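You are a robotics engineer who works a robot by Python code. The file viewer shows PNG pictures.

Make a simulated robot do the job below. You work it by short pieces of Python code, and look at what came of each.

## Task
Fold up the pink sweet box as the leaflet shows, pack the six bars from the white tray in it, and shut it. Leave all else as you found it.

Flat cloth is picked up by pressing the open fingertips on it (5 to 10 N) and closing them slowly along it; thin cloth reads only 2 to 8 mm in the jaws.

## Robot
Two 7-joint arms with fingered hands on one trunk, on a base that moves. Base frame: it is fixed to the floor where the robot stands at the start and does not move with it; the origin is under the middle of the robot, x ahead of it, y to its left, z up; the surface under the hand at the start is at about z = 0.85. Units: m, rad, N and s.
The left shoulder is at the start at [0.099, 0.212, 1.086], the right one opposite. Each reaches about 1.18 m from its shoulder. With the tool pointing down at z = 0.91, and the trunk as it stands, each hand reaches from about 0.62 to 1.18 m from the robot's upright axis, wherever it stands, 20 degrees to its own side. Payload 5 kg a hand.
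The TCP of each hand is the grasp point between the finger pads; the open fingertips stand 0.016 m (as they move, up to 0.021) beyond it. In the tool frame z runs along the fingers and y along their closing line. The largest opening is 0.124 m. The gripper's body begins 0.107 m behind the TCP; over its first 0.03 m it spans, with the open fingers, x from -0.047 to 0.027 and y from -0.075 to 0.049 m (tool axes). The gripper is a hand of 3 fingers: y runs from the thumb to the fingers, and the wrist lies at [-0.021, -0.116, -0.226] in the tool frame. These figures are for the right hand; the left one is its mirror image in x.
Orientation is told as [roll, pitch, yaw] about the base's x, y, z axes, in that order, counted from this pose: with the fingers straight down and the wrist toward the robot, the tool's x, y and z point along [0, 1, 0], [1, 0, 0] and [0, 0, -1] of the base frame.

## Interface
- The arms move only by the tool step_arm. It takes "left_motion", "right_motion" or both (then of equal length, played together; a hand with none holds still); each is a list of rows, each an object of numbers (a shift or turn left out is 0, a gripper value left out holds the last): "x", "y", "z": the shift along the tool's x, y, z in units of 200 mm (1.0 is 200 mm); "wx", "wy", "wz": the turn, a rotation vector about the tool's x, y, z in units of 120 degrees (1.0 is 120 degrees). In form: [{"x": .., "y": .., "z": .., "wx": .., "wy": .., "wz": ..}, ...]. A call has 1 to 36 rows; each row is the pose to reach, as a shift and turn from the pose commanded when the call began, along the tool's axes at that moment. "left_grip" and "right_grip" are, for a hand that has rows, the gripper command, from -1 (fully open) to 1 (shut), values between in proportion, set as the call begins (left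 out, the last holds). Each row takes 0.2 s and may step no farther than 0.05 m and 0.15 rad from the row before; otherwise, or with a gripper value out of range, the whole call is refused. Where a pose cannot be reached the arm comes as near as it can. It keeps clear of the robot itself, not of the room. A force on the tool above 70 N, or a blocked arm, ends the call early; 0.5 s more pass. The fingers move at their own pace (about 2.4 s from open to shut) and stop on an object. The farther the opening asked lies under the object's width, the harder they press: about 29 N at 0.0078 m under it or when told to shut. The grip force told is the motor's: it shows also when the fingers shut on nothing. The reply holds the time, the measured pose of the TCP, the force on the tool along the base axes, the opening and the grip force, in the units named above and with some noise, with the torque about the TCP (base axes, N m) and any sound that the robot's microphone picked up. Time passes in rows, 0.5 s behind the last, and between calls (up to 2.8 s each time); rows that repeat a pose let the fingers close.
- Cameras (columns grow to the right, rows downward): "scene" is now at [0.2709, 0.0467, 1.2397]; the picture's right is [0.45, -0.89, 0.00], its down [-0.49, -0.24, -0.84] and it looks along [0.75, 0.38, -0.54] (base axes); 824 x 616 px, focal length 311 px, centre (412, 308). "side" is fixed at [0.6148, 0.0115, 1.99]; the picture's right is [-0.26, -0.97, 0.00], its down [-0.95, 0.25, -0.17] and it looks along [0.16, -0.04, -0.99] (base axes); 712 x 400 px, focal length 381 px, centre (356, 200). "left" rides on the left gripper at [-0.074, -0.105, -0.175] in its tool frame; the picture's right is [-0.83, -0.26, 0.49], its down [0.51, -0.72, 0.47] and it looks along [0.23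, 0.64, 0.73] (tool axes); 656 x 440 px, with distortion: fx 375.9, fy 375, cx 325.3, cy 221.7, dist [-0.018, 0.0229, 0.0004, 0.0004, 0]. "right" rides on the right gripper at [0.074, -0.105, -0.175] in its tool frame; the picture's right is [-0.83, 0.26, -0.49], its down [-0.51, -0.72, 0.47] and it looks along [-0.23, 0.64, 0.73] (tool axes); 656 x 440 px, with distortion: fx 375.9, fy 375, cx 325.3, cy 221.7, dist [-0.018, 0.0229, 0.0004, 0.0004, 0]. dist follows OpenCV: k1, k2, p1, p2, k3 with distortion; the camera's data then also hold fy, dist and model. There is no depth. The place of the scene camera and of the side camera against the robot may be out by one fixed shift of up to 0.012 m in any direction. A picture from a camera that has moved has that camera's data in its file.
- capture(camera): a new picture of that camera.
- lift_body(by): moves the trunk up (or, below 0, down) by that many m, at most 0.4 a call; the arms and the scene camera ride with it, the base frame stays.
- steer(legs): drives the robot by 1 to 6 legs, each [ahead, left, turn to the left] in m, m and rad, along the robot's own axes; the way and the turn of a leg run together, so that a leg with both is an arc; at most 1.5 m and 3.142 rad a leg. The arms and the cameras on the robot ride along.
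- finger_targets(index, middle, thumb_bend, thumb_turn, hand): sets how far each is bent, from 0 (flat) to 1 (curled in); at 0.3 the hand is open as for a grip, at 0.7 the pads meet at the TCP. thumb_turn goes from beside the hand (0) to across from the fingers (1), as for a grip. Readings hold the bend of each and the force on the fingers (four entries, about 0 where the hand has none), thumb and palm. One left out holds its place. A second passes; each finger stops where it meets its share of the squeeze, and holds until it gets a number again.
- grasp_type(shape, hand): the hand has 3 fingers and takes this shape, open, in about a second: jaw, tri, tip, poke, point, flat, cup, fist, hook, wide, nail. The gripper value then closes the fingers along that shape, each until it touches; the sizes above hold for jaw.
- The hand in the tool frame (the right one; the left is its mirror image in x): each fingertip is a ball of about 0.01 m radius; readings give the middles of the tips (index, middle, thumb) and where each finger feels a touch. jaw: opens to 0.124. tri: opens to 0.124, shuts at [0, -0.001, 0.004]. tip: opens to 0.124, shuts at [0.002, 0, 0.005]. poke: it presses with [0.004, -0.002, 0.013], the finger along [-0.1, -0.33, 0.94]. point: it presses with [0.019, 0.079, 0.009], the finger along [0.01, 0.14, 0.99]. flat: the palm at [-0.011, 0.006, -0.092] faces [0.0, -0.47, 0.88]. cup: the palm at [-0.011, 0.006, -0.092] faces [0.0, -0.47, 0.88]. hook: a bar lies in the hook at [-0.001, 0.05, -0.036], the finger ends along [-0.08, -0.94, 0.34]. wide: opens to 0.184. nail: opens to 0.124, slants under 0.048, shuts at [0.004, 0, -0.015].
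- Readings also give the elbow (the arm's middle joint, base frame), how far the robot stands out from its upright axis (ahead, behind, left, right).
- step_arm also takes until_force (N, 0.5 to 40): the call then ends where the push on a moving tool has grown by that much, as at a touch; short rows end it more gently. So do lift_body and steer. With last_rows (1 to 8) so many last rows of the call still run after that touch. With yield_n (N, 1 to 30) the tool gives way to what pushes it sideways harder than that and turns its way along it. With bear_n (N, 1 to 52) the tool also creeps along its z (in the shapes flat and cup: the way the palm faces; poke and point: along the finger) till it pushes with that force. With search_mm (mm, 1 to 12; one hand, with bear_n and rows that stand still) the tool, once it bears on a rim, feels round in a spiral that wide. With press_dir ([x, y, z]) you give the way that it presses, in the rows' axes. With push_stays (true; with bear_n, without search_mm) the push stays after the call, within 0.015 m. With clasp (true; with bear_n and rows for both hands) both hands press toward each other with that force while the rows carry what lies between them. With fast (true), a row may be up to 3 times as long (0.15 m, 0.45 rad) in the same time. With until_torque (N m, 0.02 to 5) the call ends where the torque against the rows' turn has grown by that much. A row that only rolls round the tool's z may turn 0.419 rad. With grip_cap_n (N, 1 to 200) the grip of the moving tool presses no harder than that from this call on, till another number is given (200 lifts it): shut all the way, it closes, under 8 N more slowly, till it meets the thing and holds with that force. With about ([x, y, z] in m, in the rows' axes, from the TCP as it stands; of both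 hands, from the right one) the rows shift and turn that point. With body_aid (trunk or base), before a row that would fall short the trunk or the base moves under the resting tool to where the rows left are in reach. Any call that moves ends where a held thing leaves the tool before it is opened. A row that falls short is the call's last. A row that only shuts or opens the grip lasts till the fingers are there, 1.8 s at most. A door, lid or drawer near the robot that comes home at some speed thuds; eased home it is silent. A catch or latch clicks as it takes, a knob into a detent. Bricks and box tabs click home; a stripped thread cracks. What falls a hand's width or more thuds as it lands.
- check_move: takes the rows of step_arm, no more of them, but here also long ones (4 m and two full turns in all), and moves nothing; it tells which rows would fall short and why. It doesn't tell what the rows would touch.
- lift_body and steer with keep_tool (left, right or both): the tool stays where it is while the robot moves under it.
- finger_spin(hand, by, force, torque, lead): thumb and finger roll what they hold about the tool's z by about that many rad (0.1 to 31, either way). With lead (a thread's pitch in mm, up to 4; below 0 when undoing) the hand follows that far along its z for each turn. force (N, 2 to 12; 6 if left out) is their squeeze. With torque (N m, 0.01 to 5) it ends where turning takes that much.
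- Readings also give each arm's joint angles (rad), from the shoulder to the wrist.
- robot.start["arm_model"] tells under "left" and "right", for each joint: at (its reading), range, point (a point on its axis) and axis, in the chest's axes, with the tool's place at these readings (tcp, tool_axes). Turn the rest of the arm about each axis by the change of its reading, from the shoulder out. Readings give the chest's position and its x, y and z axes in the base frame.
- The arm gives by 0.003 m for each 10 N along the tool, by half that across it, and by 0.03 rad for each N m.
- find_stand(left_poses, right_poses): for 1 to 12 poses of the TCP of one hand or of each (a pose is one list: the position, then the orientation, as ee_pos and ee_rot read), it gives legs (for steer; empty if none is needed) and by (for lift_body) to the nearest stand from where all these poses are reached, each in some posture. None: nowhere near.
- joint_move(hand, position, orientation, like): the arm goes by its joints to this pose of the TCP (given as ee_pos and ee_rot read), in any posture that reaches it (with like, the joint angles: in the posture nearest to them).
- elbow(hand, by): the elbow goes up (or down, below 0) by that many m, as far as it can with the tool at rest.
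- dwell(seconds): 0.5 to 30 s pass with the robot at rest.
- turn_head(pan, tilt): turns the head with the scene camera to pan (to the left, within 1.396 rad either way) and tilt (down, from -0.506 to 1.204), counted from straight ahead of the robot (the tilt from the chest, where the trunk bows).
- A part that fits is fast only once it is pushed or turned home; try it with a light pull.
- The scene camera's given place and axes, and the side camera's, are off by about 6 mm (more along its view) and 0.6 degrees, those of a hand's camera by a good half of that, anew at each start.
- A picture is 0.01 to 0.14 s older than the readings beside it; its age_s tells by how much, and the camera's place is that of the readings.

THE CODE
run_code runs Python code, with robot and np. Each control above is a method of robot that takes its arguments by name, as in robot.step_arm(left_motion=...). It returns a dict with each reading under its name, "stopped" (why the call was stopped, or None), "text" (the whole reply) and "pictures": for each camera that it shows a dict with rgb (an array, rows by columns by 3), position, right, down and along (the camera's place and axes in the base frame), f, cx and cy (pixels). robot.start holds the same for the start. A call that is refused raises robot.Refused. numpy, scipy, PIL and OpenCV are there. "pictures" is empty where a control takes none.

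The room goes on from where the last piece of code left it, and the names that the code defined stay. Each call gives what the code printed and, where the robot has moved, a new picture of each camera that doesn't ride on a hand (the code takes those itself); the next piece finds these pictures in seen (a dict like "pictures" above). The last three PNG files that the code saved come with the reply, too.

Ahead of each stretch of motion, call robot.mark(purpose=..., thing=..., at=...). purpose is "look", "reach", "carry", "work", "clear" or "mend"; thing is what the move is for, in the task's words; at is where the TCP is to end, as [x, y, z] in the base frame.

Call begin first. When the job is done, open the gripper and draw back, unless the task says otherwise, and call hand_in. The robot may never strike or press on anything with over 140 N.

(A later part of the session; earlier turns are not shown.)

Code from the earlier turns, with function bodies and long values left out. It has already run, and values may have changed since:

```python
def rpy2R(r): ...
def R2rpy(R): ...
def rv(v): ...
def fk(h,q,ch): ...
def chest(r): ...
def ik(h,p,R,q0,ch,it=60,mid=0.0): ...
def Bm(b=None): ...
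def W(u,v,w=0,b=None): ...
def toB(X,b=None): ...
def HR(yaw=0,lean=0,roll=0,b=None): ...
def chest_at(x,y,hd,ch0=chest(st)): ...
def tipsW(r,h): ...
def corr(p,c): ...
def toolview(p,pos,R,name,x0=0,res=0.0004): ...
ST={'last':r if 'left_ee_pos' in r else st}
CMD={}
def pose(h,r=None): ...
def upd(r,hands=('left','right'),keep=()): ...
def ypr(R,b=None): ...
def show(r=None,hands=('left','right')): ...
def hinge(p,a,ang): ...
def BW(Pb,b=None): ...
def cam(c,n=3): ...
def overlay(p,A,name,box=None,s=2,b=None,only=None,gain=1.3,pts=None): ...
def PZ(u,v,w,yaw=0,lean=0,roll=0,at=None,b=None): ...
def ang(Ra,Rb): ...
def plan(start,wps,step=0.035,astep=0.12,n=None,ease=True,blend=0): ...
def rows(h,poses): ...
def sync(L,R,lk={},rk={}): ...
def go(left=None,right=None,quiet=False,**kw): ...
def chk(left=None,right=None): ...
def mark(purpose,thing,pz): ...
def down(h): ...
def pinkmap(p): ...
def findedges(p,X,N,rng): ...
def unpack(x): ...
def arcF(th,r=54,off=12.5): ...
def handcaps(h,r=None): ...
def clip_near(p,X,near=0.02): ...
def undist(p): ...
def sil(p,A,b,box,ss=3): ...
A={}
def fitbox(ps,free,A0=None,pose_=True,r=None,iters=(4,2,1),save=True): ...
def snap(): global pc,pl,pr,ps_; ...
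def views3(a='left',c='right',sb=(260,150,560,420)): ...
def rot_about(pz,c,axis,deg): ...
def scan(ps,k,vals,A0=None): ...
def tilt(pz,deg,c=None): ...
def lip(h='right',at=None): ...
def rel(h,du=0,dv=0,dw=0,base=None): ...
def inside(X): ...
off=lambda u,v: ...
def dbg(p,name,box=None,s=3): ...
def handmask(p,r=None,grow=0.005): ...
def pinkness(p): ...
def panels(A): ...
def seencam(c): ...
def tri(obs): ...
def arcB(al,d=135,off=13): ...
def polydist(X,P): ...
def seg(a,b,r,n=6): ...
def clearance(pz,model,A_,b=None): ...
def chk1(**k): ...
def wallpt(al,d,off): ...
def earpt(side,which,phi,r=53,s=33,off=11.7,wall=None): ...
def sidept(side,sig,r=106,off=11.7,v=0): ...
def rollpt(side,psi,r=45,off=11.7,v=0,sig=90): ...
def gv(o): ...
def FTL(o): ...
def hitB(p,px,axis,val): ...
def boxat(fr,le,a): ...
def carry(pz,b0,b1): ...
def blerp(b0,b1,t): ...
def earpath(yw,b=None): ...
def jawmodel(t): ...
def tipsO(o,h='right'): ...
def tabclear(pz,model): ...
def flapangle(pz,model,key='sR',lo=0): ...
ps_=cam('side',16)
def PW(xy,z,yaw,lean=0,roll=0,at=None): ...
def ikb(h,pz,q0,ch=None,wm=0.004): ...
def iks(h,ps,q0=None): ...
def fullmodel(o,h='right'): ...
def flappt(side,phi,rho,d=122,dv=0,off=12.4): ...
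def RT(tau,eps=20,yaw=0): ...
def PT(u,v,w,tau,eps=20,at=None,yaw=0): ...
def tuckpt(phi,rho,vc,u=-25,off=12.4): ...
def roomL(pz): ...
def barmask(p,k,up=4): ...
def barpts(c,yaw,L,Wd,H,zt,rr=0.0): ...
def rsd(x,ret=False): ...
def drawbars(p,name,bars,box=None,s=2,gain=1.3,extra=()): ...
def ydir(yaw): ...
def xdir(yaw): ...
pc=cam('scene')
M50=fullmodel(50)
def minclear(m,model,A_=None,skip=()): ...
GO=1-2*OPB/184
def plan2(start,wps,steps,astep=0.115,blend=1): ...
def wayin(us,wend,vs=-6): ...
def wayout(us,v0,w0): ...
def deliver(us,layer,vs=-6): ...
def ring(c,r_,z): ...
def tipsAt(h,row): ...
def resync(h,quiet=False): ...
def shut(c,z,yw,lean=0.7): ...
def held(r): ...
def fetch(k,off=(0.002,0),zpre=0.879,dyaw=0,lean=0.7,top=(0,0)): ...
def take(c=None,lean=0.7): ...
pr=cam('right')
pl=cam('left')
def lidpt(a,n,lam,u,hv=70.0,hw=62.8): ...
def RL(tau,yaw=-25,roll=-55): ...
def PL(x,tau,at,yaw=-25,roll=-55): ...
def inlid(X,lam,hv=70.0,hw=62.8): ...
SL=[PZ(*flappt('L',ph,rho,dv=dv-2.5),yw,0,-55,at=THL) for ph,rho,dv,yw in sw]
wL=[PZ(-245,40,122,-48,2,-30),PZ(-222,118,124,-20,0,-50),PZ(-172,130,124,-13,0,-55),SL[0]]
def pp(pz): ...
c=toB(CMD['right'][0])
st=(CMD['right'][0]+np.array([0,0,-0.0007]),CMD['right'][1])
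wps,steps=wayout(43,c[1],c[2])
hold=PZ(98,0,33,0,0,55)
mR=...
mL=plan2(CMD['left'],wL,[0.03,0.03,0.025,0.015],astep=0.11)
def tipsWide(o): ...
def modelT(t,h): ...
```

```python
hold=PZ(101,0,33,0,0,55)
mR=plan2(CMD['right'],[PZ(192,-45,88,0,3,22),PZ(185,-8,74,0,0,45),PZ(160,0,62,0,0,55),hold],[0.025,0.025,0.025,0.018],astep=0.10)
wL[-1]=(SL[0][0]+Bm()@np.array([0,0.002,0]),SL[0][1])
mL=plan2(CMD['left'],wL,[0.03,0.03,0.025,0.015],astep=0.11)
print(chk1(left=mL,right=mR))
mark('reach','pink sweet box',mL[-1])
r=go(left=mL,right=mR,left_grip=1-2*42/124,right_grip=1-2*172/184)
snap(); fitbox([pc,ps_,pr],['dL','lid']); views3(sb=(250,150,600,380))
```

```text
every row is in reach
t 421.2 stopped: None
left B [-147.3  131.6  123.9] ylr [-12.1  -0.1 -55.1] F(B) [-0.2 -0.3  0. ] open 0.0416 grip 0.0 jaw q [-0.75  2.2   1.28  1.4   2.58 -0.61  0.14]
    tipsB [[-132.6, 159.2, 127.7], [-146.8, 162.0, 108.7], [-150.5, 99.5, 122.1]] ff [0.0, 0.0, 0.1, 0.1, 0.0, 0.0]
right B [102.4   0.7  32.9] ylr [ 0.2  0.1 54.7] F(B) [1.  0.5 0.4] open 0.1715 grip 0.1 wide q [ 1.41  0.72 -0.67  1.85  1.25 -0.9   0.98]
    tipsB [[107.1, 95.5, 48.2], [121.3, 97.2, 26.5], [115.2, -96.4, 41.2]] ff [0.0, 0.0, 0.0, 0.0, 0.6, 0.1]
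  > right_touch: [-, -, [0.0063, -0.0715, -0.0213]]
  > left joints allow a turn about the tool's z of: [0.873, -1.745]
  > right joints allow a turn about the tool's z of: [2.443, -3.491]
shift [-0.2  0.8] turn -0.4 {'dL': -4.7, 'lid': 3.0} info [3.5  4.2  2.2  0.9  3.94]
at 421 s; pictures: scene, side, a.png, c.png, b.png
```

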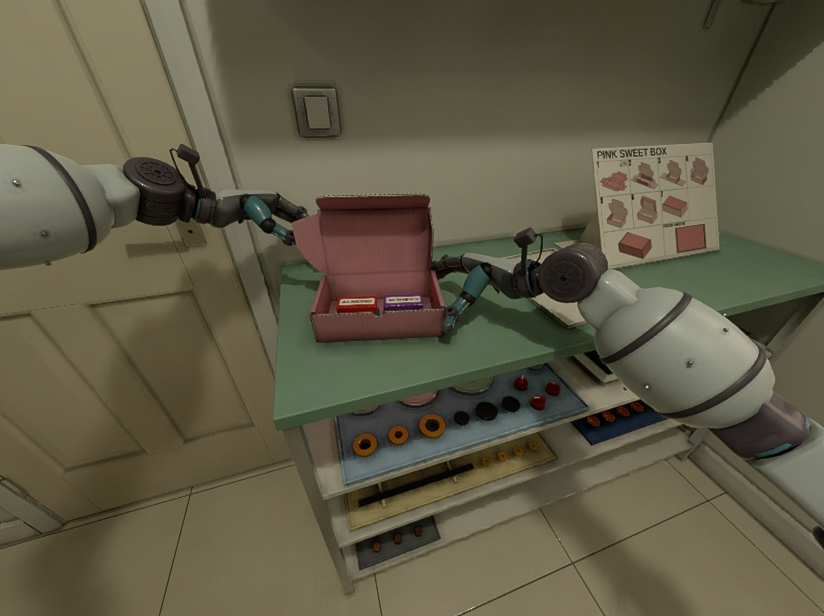

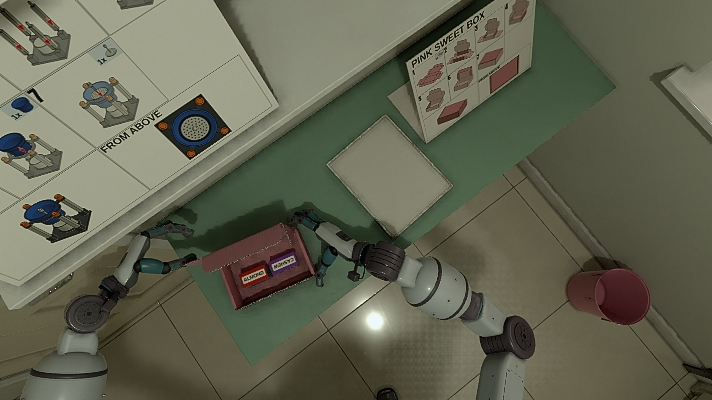

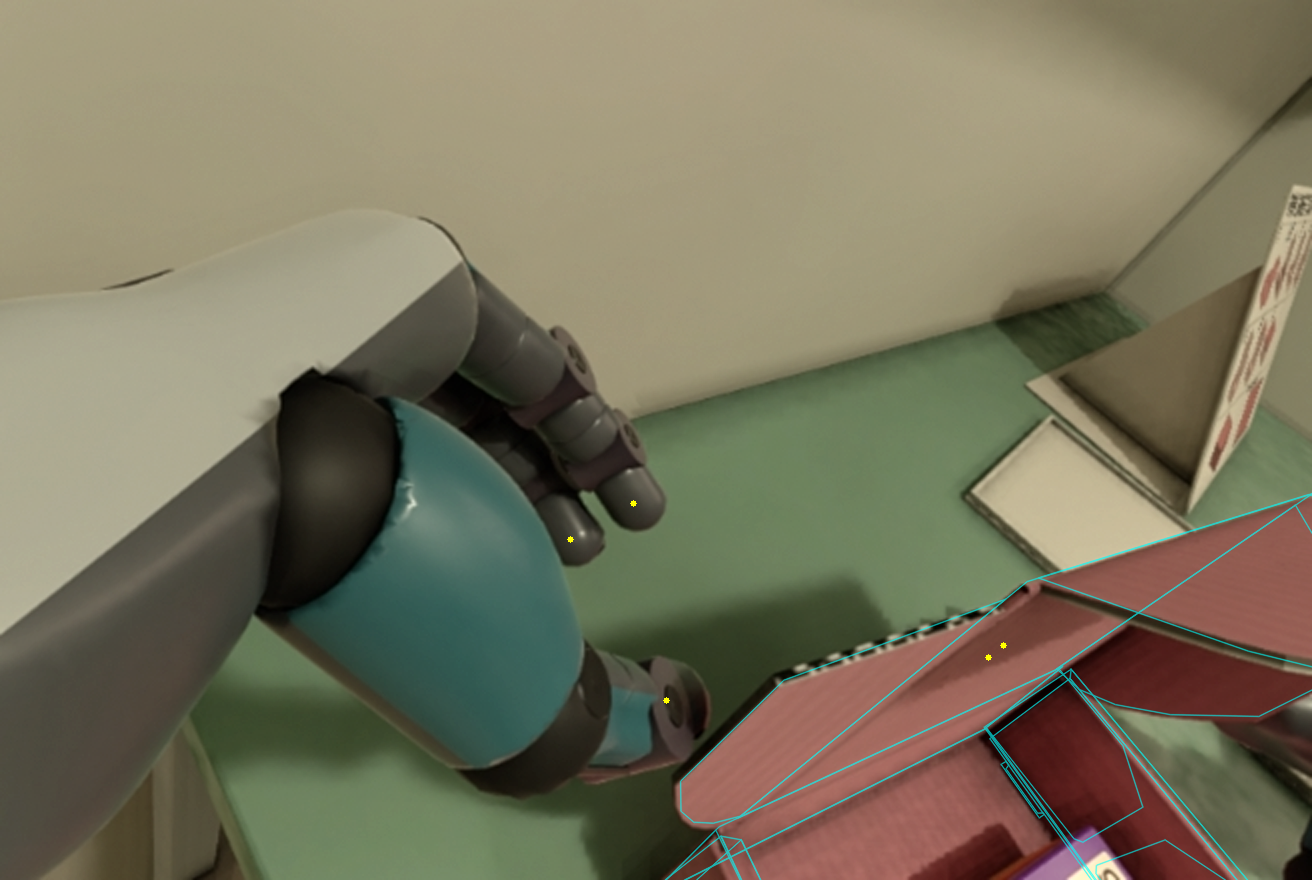

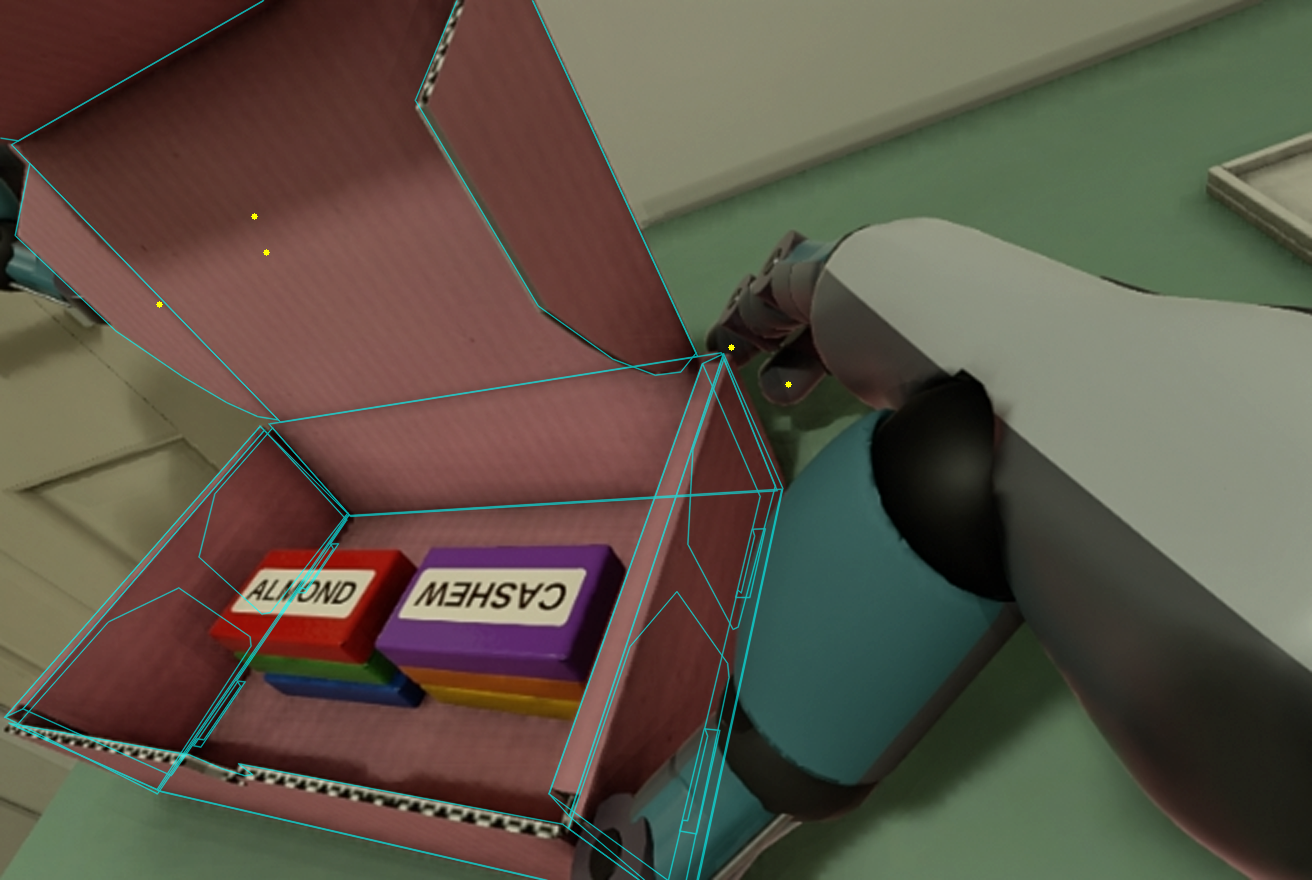

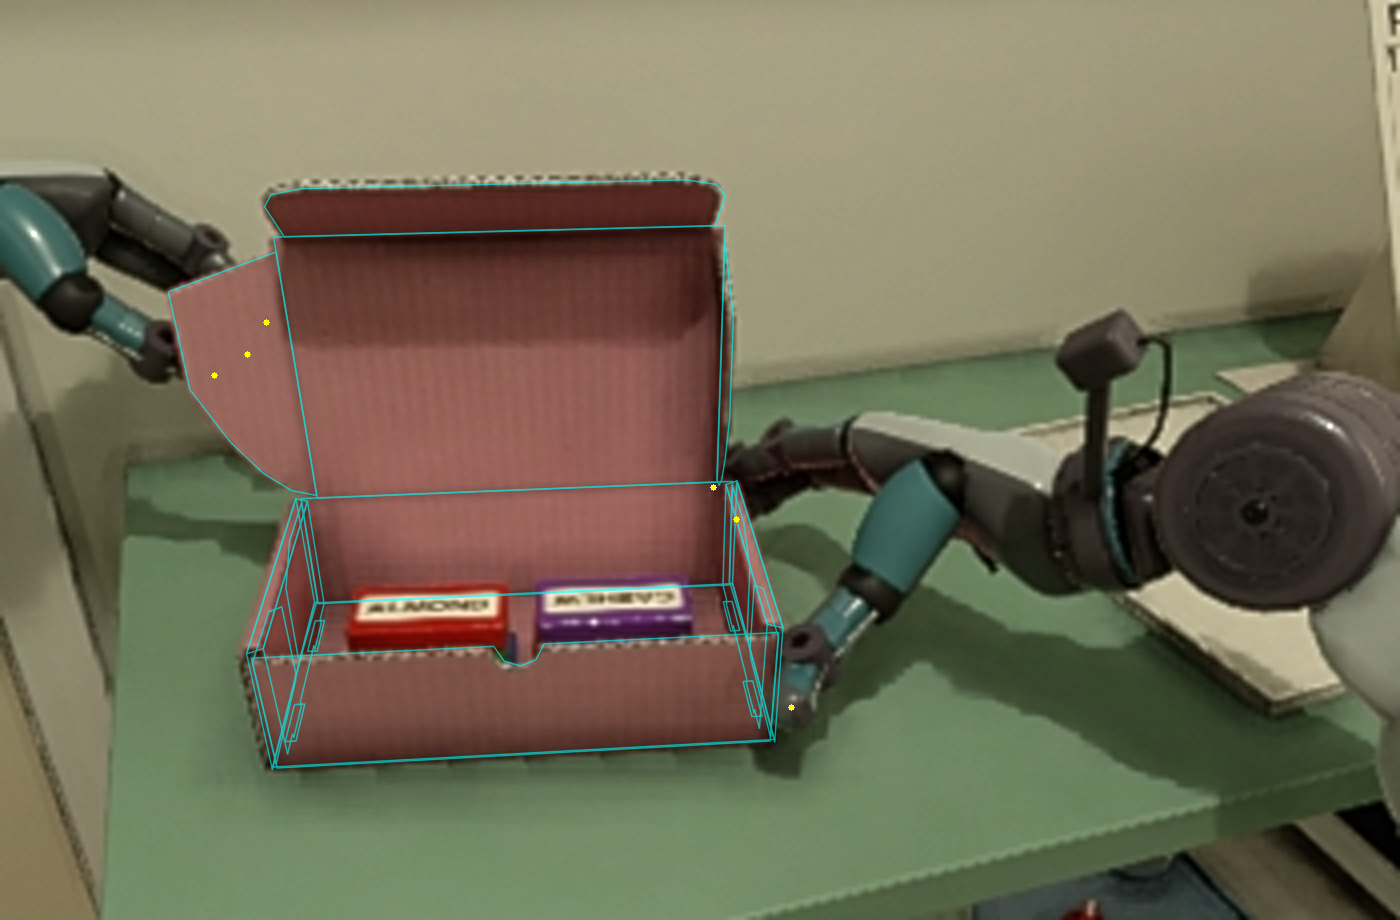

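```python
r=ST['last']; p,R=pose('right')
tp=p+R@np.array([0.0063,-0.0715,-0.0213]); print(toB(tp))
print({k:v for k,v in r.items() if k.startswith('right_') and 'joint' not in k})
T=np.vstack([tipsW(r,'right'),tp])
s9=cam('side',6); c9=cam('scene',6)
overlay(s9,A,'a.png',box=(270,190,380,300),s=9,pts=T,gain=1.8)
overlay(c9,A,'b.png',box=(410,230,550,350),s=8,pts=T,gain=1.8)
```

```text
[117.124 -70.81   50.281]
{'right_ee_pos': [0.6849, 0.1536, 0.8865], 'right_ee_rot': [0.955, -0.001, 0.171], 'right_force': [0.7, -0.9, 0.4], 'right_wrist_torque': [-0.03, 0.0, 0.05], 'right_opening': 0.1715, 'right_gripper_force': 0.1, 'right_shape': 'wide', 'right_bend': [0.19, 0.19, 0.0, 1.0], 'right_finger forces': [0.0, 0.0, 0.0, 0.0, 0.6, 0.1], 'right_fingertips': [[0.0095, 0.0948, -0.0129], [-0.0164, 0.0964, -0.012], [-0.0003, -0.0971, -0.015]], 'right_touch': [None, None, [0.0063, -0.0715, -0.0213]], 'right_elbow': [0.3065, -0.3445, 0.837]}
at 421 s; pictures: a.png, b.png
```

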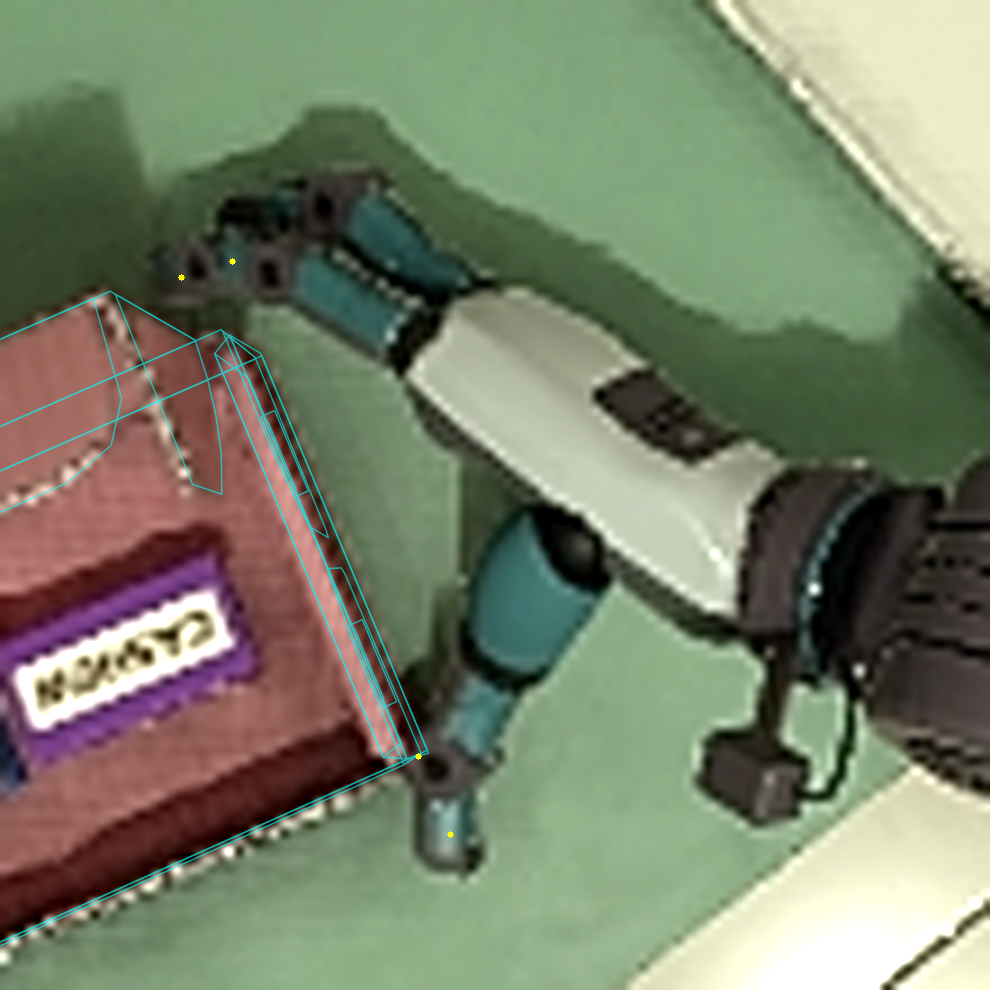

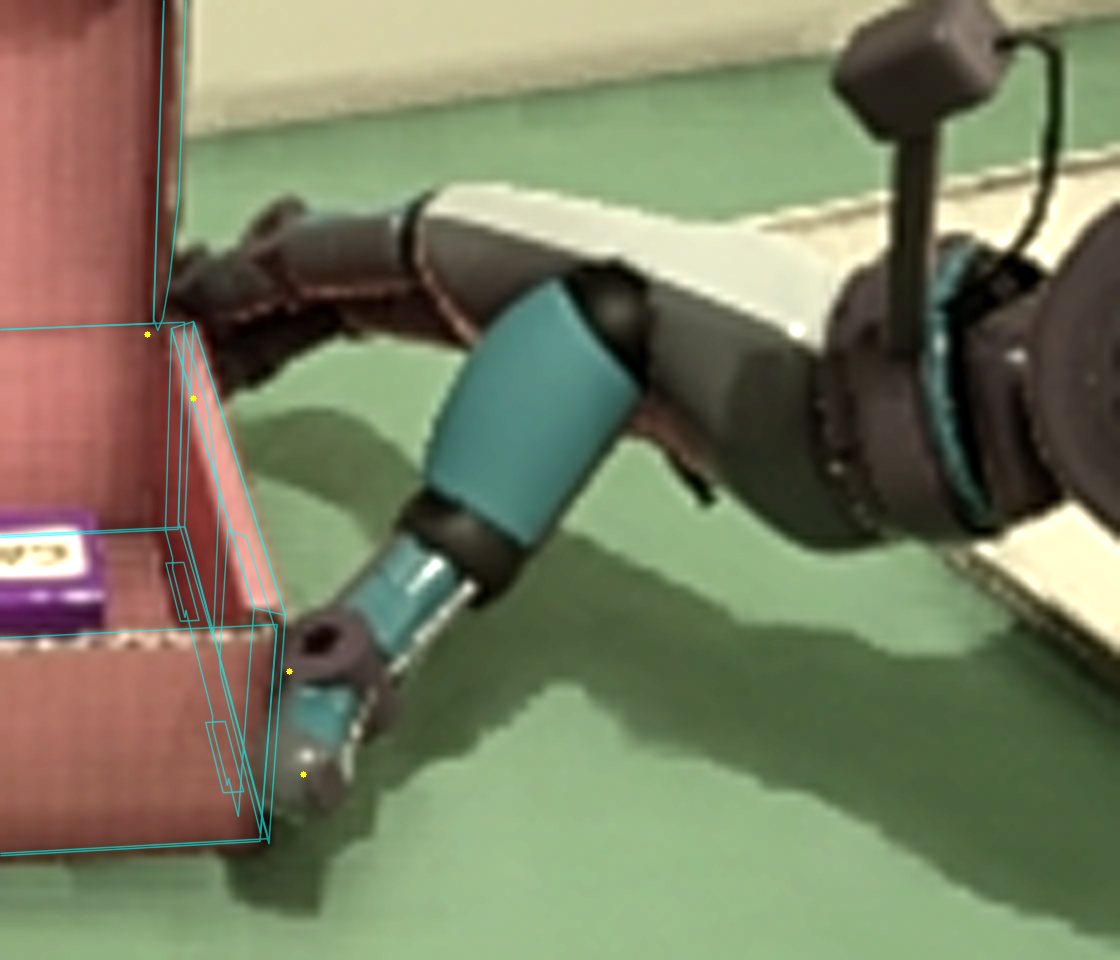

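```python
from scipy.optimize import least_squares
resync('right')
OR=80; tR=tipsO(OR,'right')
def presspose(roll,ut=117,vt=-55,wt=75.8,t=tR):
    def res(x):
        R=HR(x[0],x[1],roll); d=(R@(t[0]-t[2]))@Bm()*1000
        return [d[0],d[2]]
    x=least_squares(res,[0,0]).x; R=HR(x[0],x[1],roll)
    return W(ut,vt,wt)-R@t[2],R
pp_=presspose(38); print(pp(pp_),toB(pp_[0]+tR@pp_[1].T).round(1))
up=lambda pz,du=0,dv=0,dw=0:(pz[0]+Bm()@np.array([du,dv,dw])/1000,pz[1])
mR=plan2(CMD['right'],[PZ(118,0,49,0,0,54),PZ(130,-2,72,-1,0,49),up(pp_,10,0,12),up(pp_,1,0,6),up(pp_,0,0,2.5)],[0.02,0.02,0.012,0.008,0.004],astep=0.10,blend=1)
for i,pz in enumerate(mR):
    o=max(OR,172-11*(i+2)); print('R',i,pp(pz),o,minclear([pz],modelT(tipsWide(o),'right')),toB(pz[0]+tipsWide(o)@pz[1].T).round(0).tolist())
print(chk1(right=mR))
MR80=modelT(tR,'right')
for lam in (0,20,40,55,65,75,85,90):
    A_=dict(A,lid=lam+3.5,tuck=55 if lam<55 else 100); print(lam,minclear([pp_],MR80,A_,skip=('pR','sR','iR','f','b','efR','ebR')),clearance(pp_,{'cam':MR80['cam']},A_))
```

```text
right cmd [101.1   0.1  33. ] [ 0.4  0.  55. ] meas [102.6   0.6  32.9] [ 0.6  0.1 54.7]
([123.3, -4.7, 76.6], [-4.4, -2.7, 38.0]) [[117.   46.4  75.8]
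 [136.6  44.2  60.4]
 [117.  -55.   75.8]]
R 0 ([109.9, -0.0, 42.0], [0.2, -0.0, 54.6]) 150 [(-1.1, 'idx', 'b')] [[109.0, 85.0, 53.0], [124.0, 86.0, 33.0], [116.0, -86.0, 46.0]]
R 1 ([120.1, -0.7, 55.2], [-0.2, -0.0, 52.8]) 139 [(-4.1, 'idx', 'b')] [[117.0, 79.0, 64.0], [132.0, 79.0, 44.0], [123.0, -81.0, 57.0]]
R 2 ([128.0, -1.9, 69.2], [-1.0, -0.0, 49.1]) 128 [(2.8, 'th', 'sR')] [[124.0, 73.0, 77.0], [140.0, 72.0, 58.0], [128.0, -76.0, 70.0]]
R 3 ([131.4, -3.2, 79.4], [-2.4, -1.3, 44.1]) 117 [(8.2, 'th', 'sR')] [[127.0, 66.0, 83.0], [145.0, 65.0, 66.0], [128.0, -72.0, 81.0]]
R 4 ([131.4, -4.3, 84.7], [-4.1, -2.5, 38.9]) 106 [(10.9, 'th', 'pR')] [[127.0, 60.0, 85.0], [146.0, 58.0, 70.0], [126.0, -68.0, 86.0]]
R 5 ([128.3, -4.7, 84.6], [-4.4, -2.7, 38.0]) 95 [(7.7, 'idx', 'dR')] [[123.0, 54.0, 84.0], [143.0, 52.0, 69.0], [122.0, -62.0, 85.0]]
R 6 ([124.8, -4.7, 81.6], [-4.4, -2.7, 38.0]) 84 [(3.9, 'idx', 'dR')] [[119.0, 48.0, 81.0], [139.0, 46.0, 66.0], [119.0, -57.0, 81.0]]
R 7 ([123.3, -4.7, 79.1], [-4.4, -2.7, 38.0]) 80 [(1.5, 'th', 'sR')] [[117.0, 46.0, 79.0], [137.0, 44.0, 63.0], [117.0, -55.0, 79.0]]
every row is in reach
0 [(54.5, 'palm', 'dR')] {'cam': (139.3, 'tuck')}
20 [(52.7, 'palm', 'dR')] {'cam': (108.5, 'tuck')}
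40 [(57.8, 'palm', 'dR')] {'cam': (116.5, 'tuck')}
55 [(70.0, 'palm', 'dR')] {'cam': (139.5, 'lid')}
65 [(79.5, 'palm', 'dR')] {'cam': (152.2, 'lid')}
75 [(88.5, 'palm', 'dR')] {'cam': (167.6, 'lid')}
85 [(184.3, 'cam', 'lid')] {'cam': (184.3, 'lid')}
90 [(99, '', '')] {'cam': (185.3, 'sR')}
at 421 s; pictures: scene, side
```

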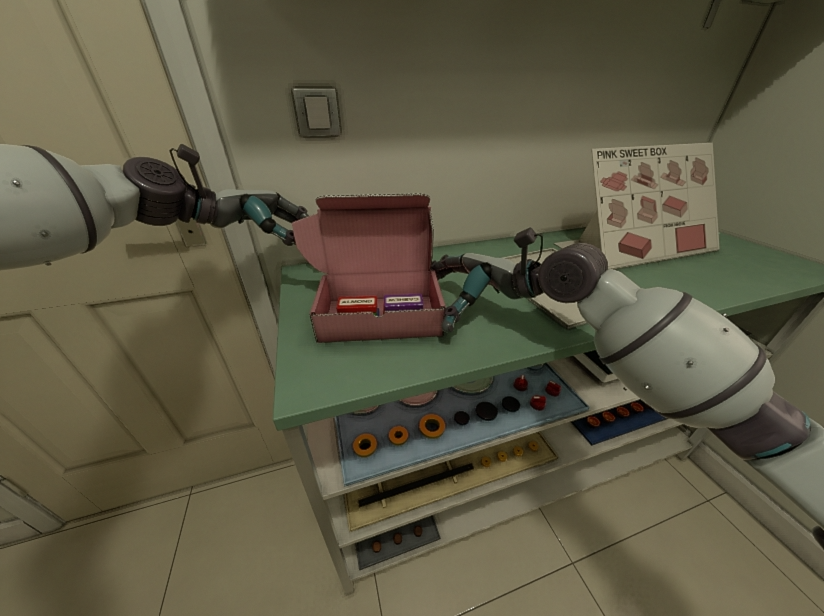

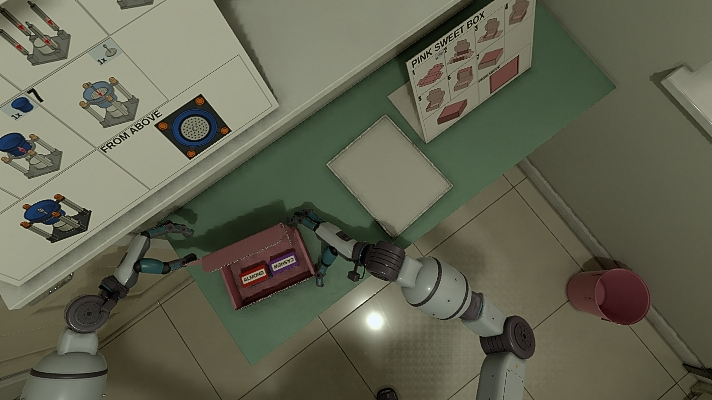

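```python
pp_=presspose(36)
mR=plan2(CMD['right'],[PZ(130,0,46,0,0,54),PZ(137,-2,72,-1,0,48),up(pp_,10,0,12),up(pp_,1,0,6),up(pp_,0,0,3)],[0.022,0.02,0.012,0.008,0.004],astep=0.10,blend=1)
for i,pz in enumerate(mR):
    o=max(OR,172-11*(i+2)); print('R',i,pp(pz),o,minclear([pz],modelT(tipsWide(o),'right')))
print(chk1(right=mR))
mark('mend','pink sweet box',mR[-1])
r=go(right=mR,right_grip=1-2*OR/184)
snap(); fitbox([pc,ps_,pr],['dL','lid']); views3(a='side',sb=(250,150,600,380))
```

```text
R 0 ([112.9, 0.1, 38.3], [0.3, -0.0, 54.7]) 150 [(0.9, 'idx', 'ebR')]
R 1 ([125.5, -0.3, 47.4], [0.0, -0.0, 54.1]) 139 [(0.1, 'idx', 'ebR')]
R 2 ([133.3, -1.2, 60.8], [-0.6, -0.0, 50.4]) 128 [(3.0, 'idx', 'sR')]
R 3 ([135.5, -2.4, 73.0], [-1.5, -0.4, 46.2]) 117 [(7.8, 'th', 'sR')]
R 4 ([134.9, -3.5, 81.3], [-2.8, -1.5, 41.4]) 106 [(9.9, 'th', 'sR')]
R 5 ([132.5, -4.4, 85.7], [-4.3, -2.4, 36.6]) 95 [(10.9, 'th', 'sR')]
R 6 ([128.4, -4.7, 85.1], [-4.5, -2.5, 36.0]) 84 [(7.6, 'idx', 'dR')]
R 7 ([124.8, -4.7, 82.1], [-4.5, -2.5, 36.0]) 80 [(3.9, 'idx', 'dR')]
R 8 ([123.3, -4.7, 79.8], [-4.5, -2.5, 36.0]) 80 [(2.0, 'th', 'pR')]
every row is in reach
t 423.6 stopped: None
right B [123.5  -4.9  79.9] ylr [-4.2 -2.6 36.1] F(B) [-0.3  0.  -0.3] open 0.081 grip 0.0 wide q [ 1.65  0.73 -0.77  1.91  1.09 -1.25  1.14]
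    tipsB [[117.8, 43.2, 79.2], [136.9, 42.3, 63.8], [117.2, -56.4, 79.8]] ff [0.0, 0.0, 0.0, 0.0, 0.0, 0.1]
  > right joints allow a turn about the tool's z of: [2.618, -3.665]
shift [ 0.5 -0. ] turn -0.48 {'dL': -3.8, 'lid': 3.5} info [3.33 3.89 2.18 0.81 4.31]
at 424 s; pictures: scene, side, a.png, c.png, b.png
```

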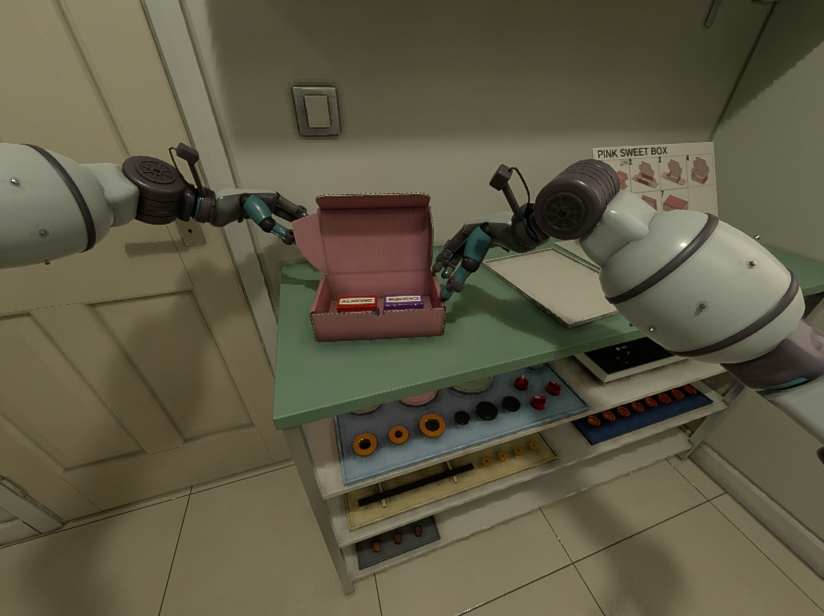

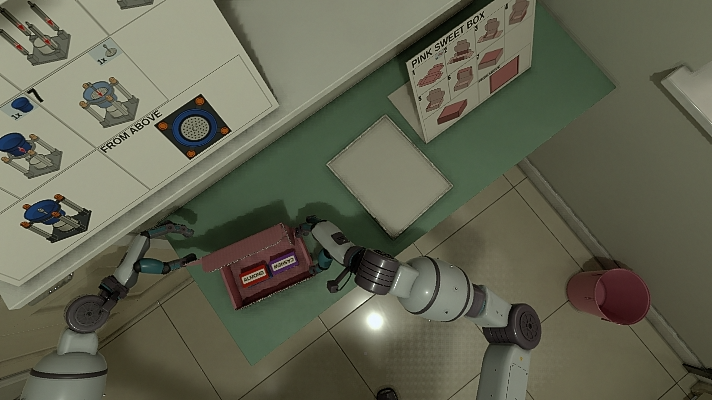

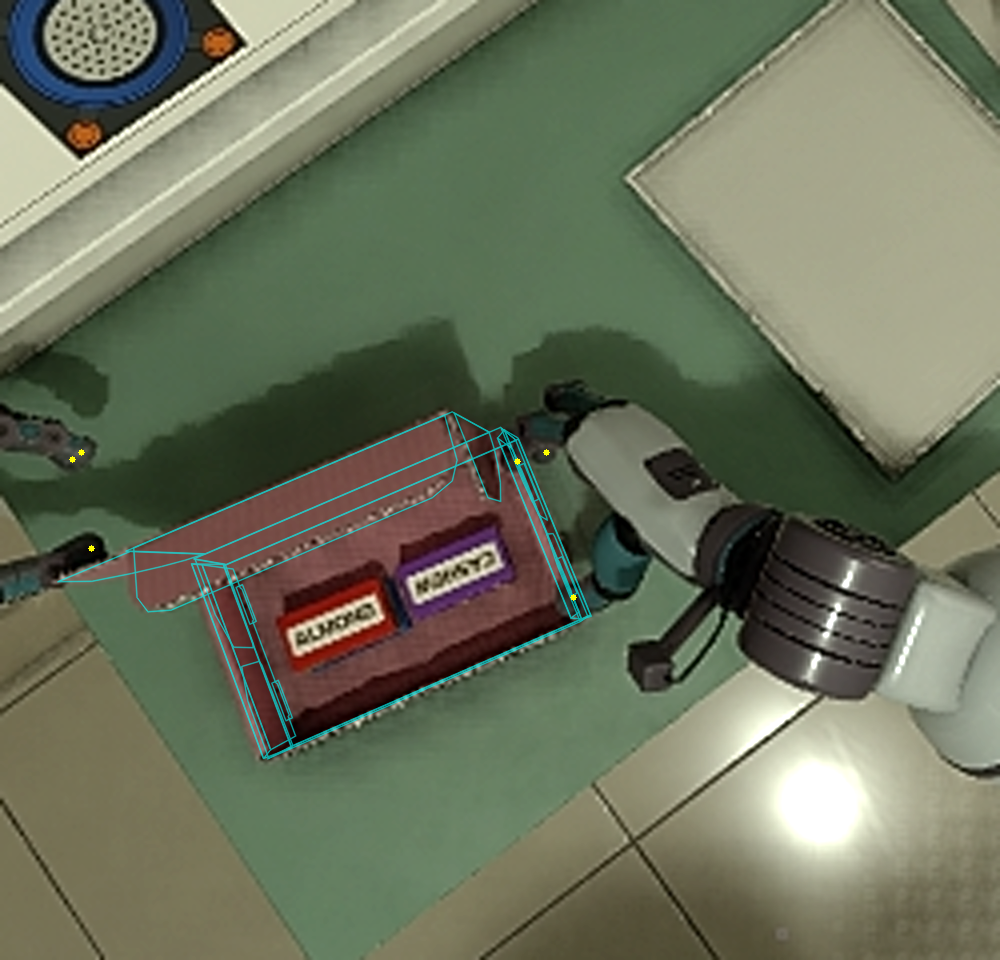

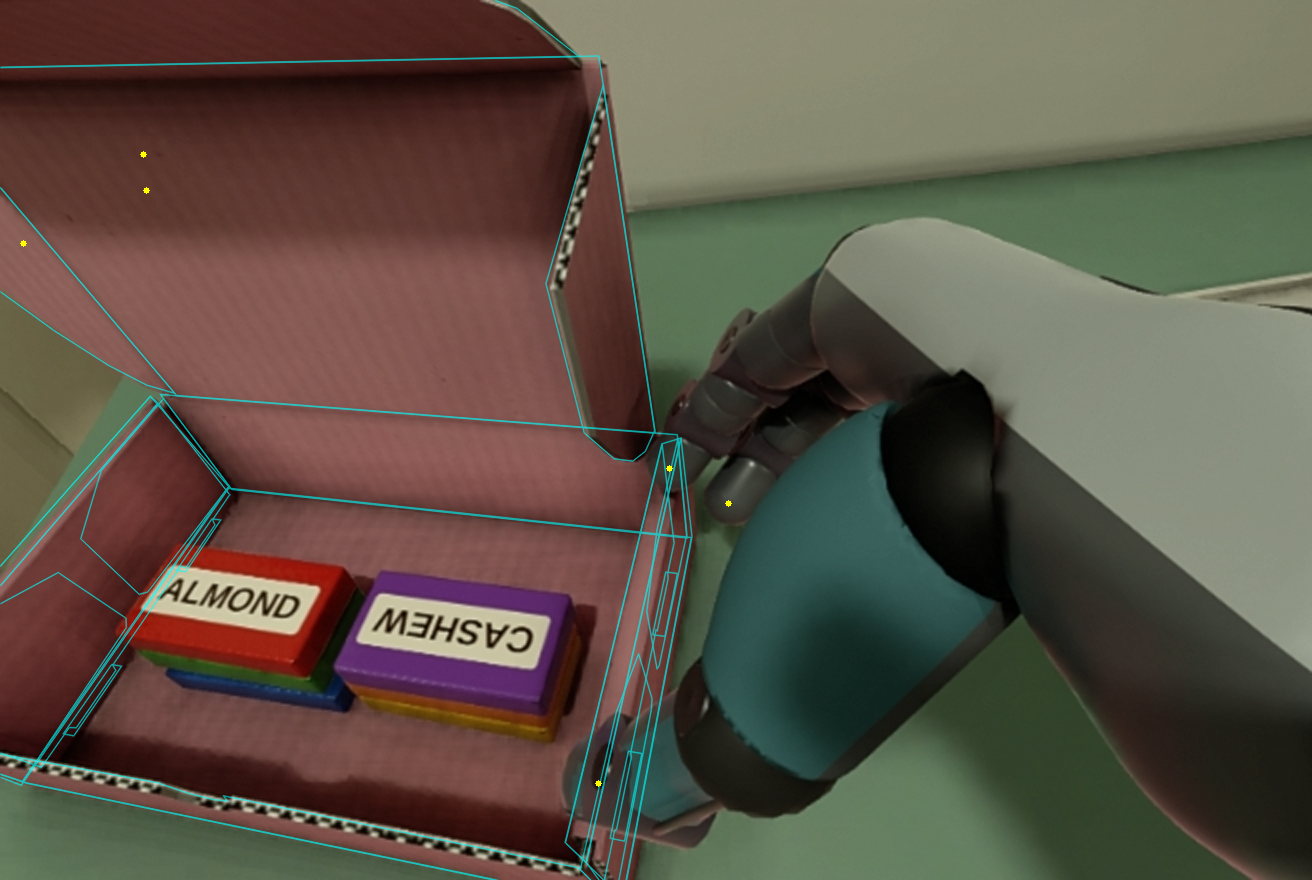

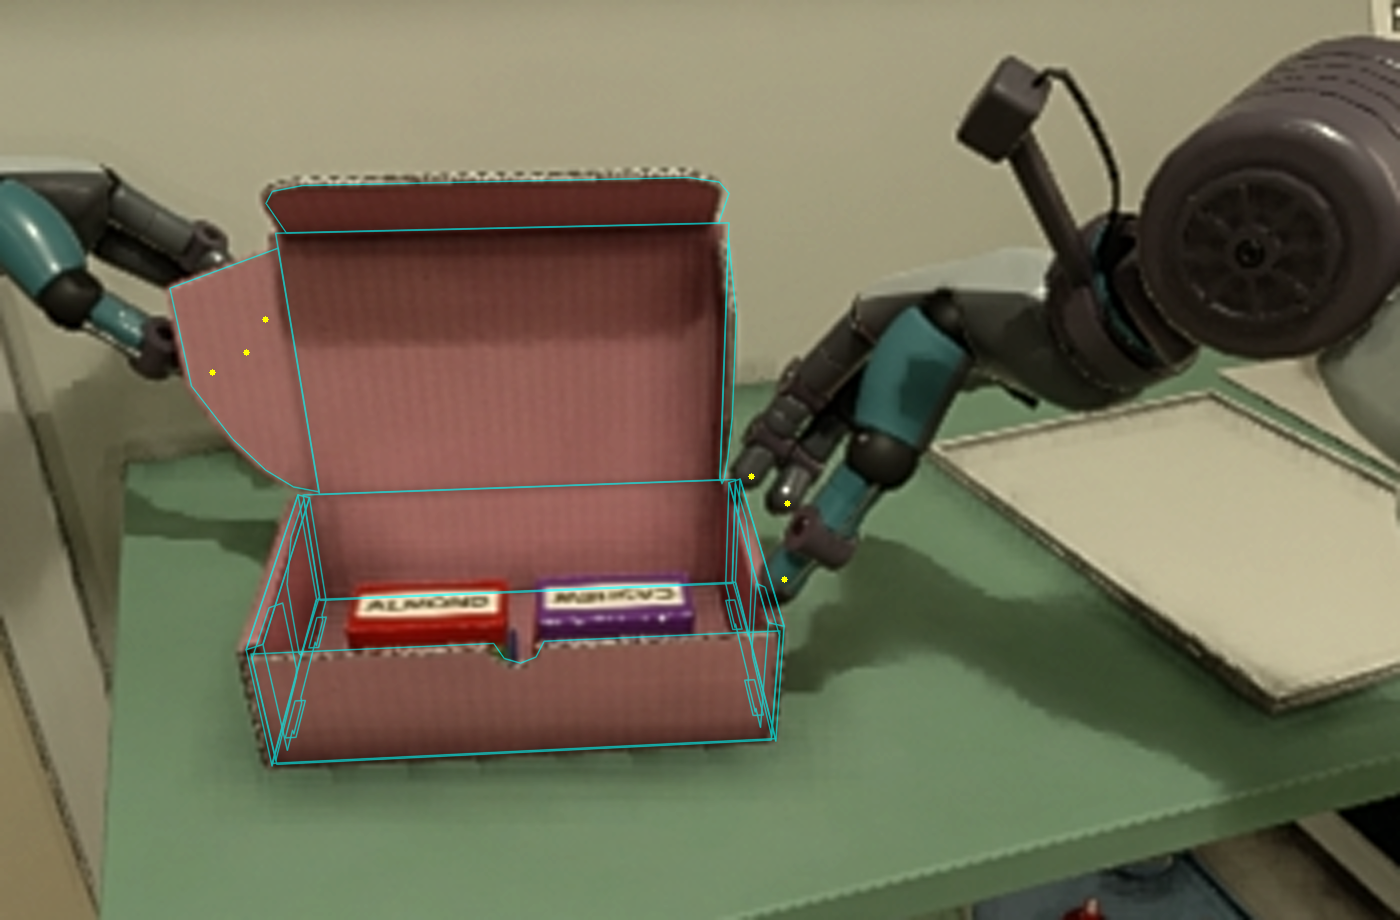

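```python
resync('right')
c=CMD['right']; e=up(c,0,0,-3)
mark('work','pink sweet box',e)
r=go(right=[up(c,0,0,-2),e,e,e],bear_n=18,press_dir=down('right'),push_stays=True)
snap(); fitbox([pc,ps_,pr],['dL','lid']); views3(a='left',sb=(250,150,600,380))
```

```text
right cmd [122.9  -3.9  79.8] [-4.  -2.5 36. ] meas [123.1  -3.8  79.9] [-3.7 -2.6 36.1]
t 424.9 stopped: None
right B [124.5  -3.9  73.2] ylr [-3.9 -2.7 36.5] F(B) [ 3.   1.7 16.3] open 0.0783 grip 0.1 wide q [ 1.63  0.74 -0.77  1.91  1.09 -1.23  1.14]
    tipsB [[117.4, 46.8, 72.1], [137.6, 44.2, 57.6], [117.8, -56.4, 74.6]] ff [4.2, 0.0, 0.0, 0.0, 10.7, 0.0]
  > right_touch: [[0.0081, 0.0541, 0.0145], -, [-0.0022, -0.0569, 0.0143]]
  > right joints allow a turn about the tool's z of: [2.094, -3.665]
shift [-0.5 -0.1] turn 0.11 {'dL': -3.8, 'lid': 3.1} info [3.46 4.27 2.03 0.8  3.99]
at 425 s; pictures: scene, side, a.png, c.png, b.png
```

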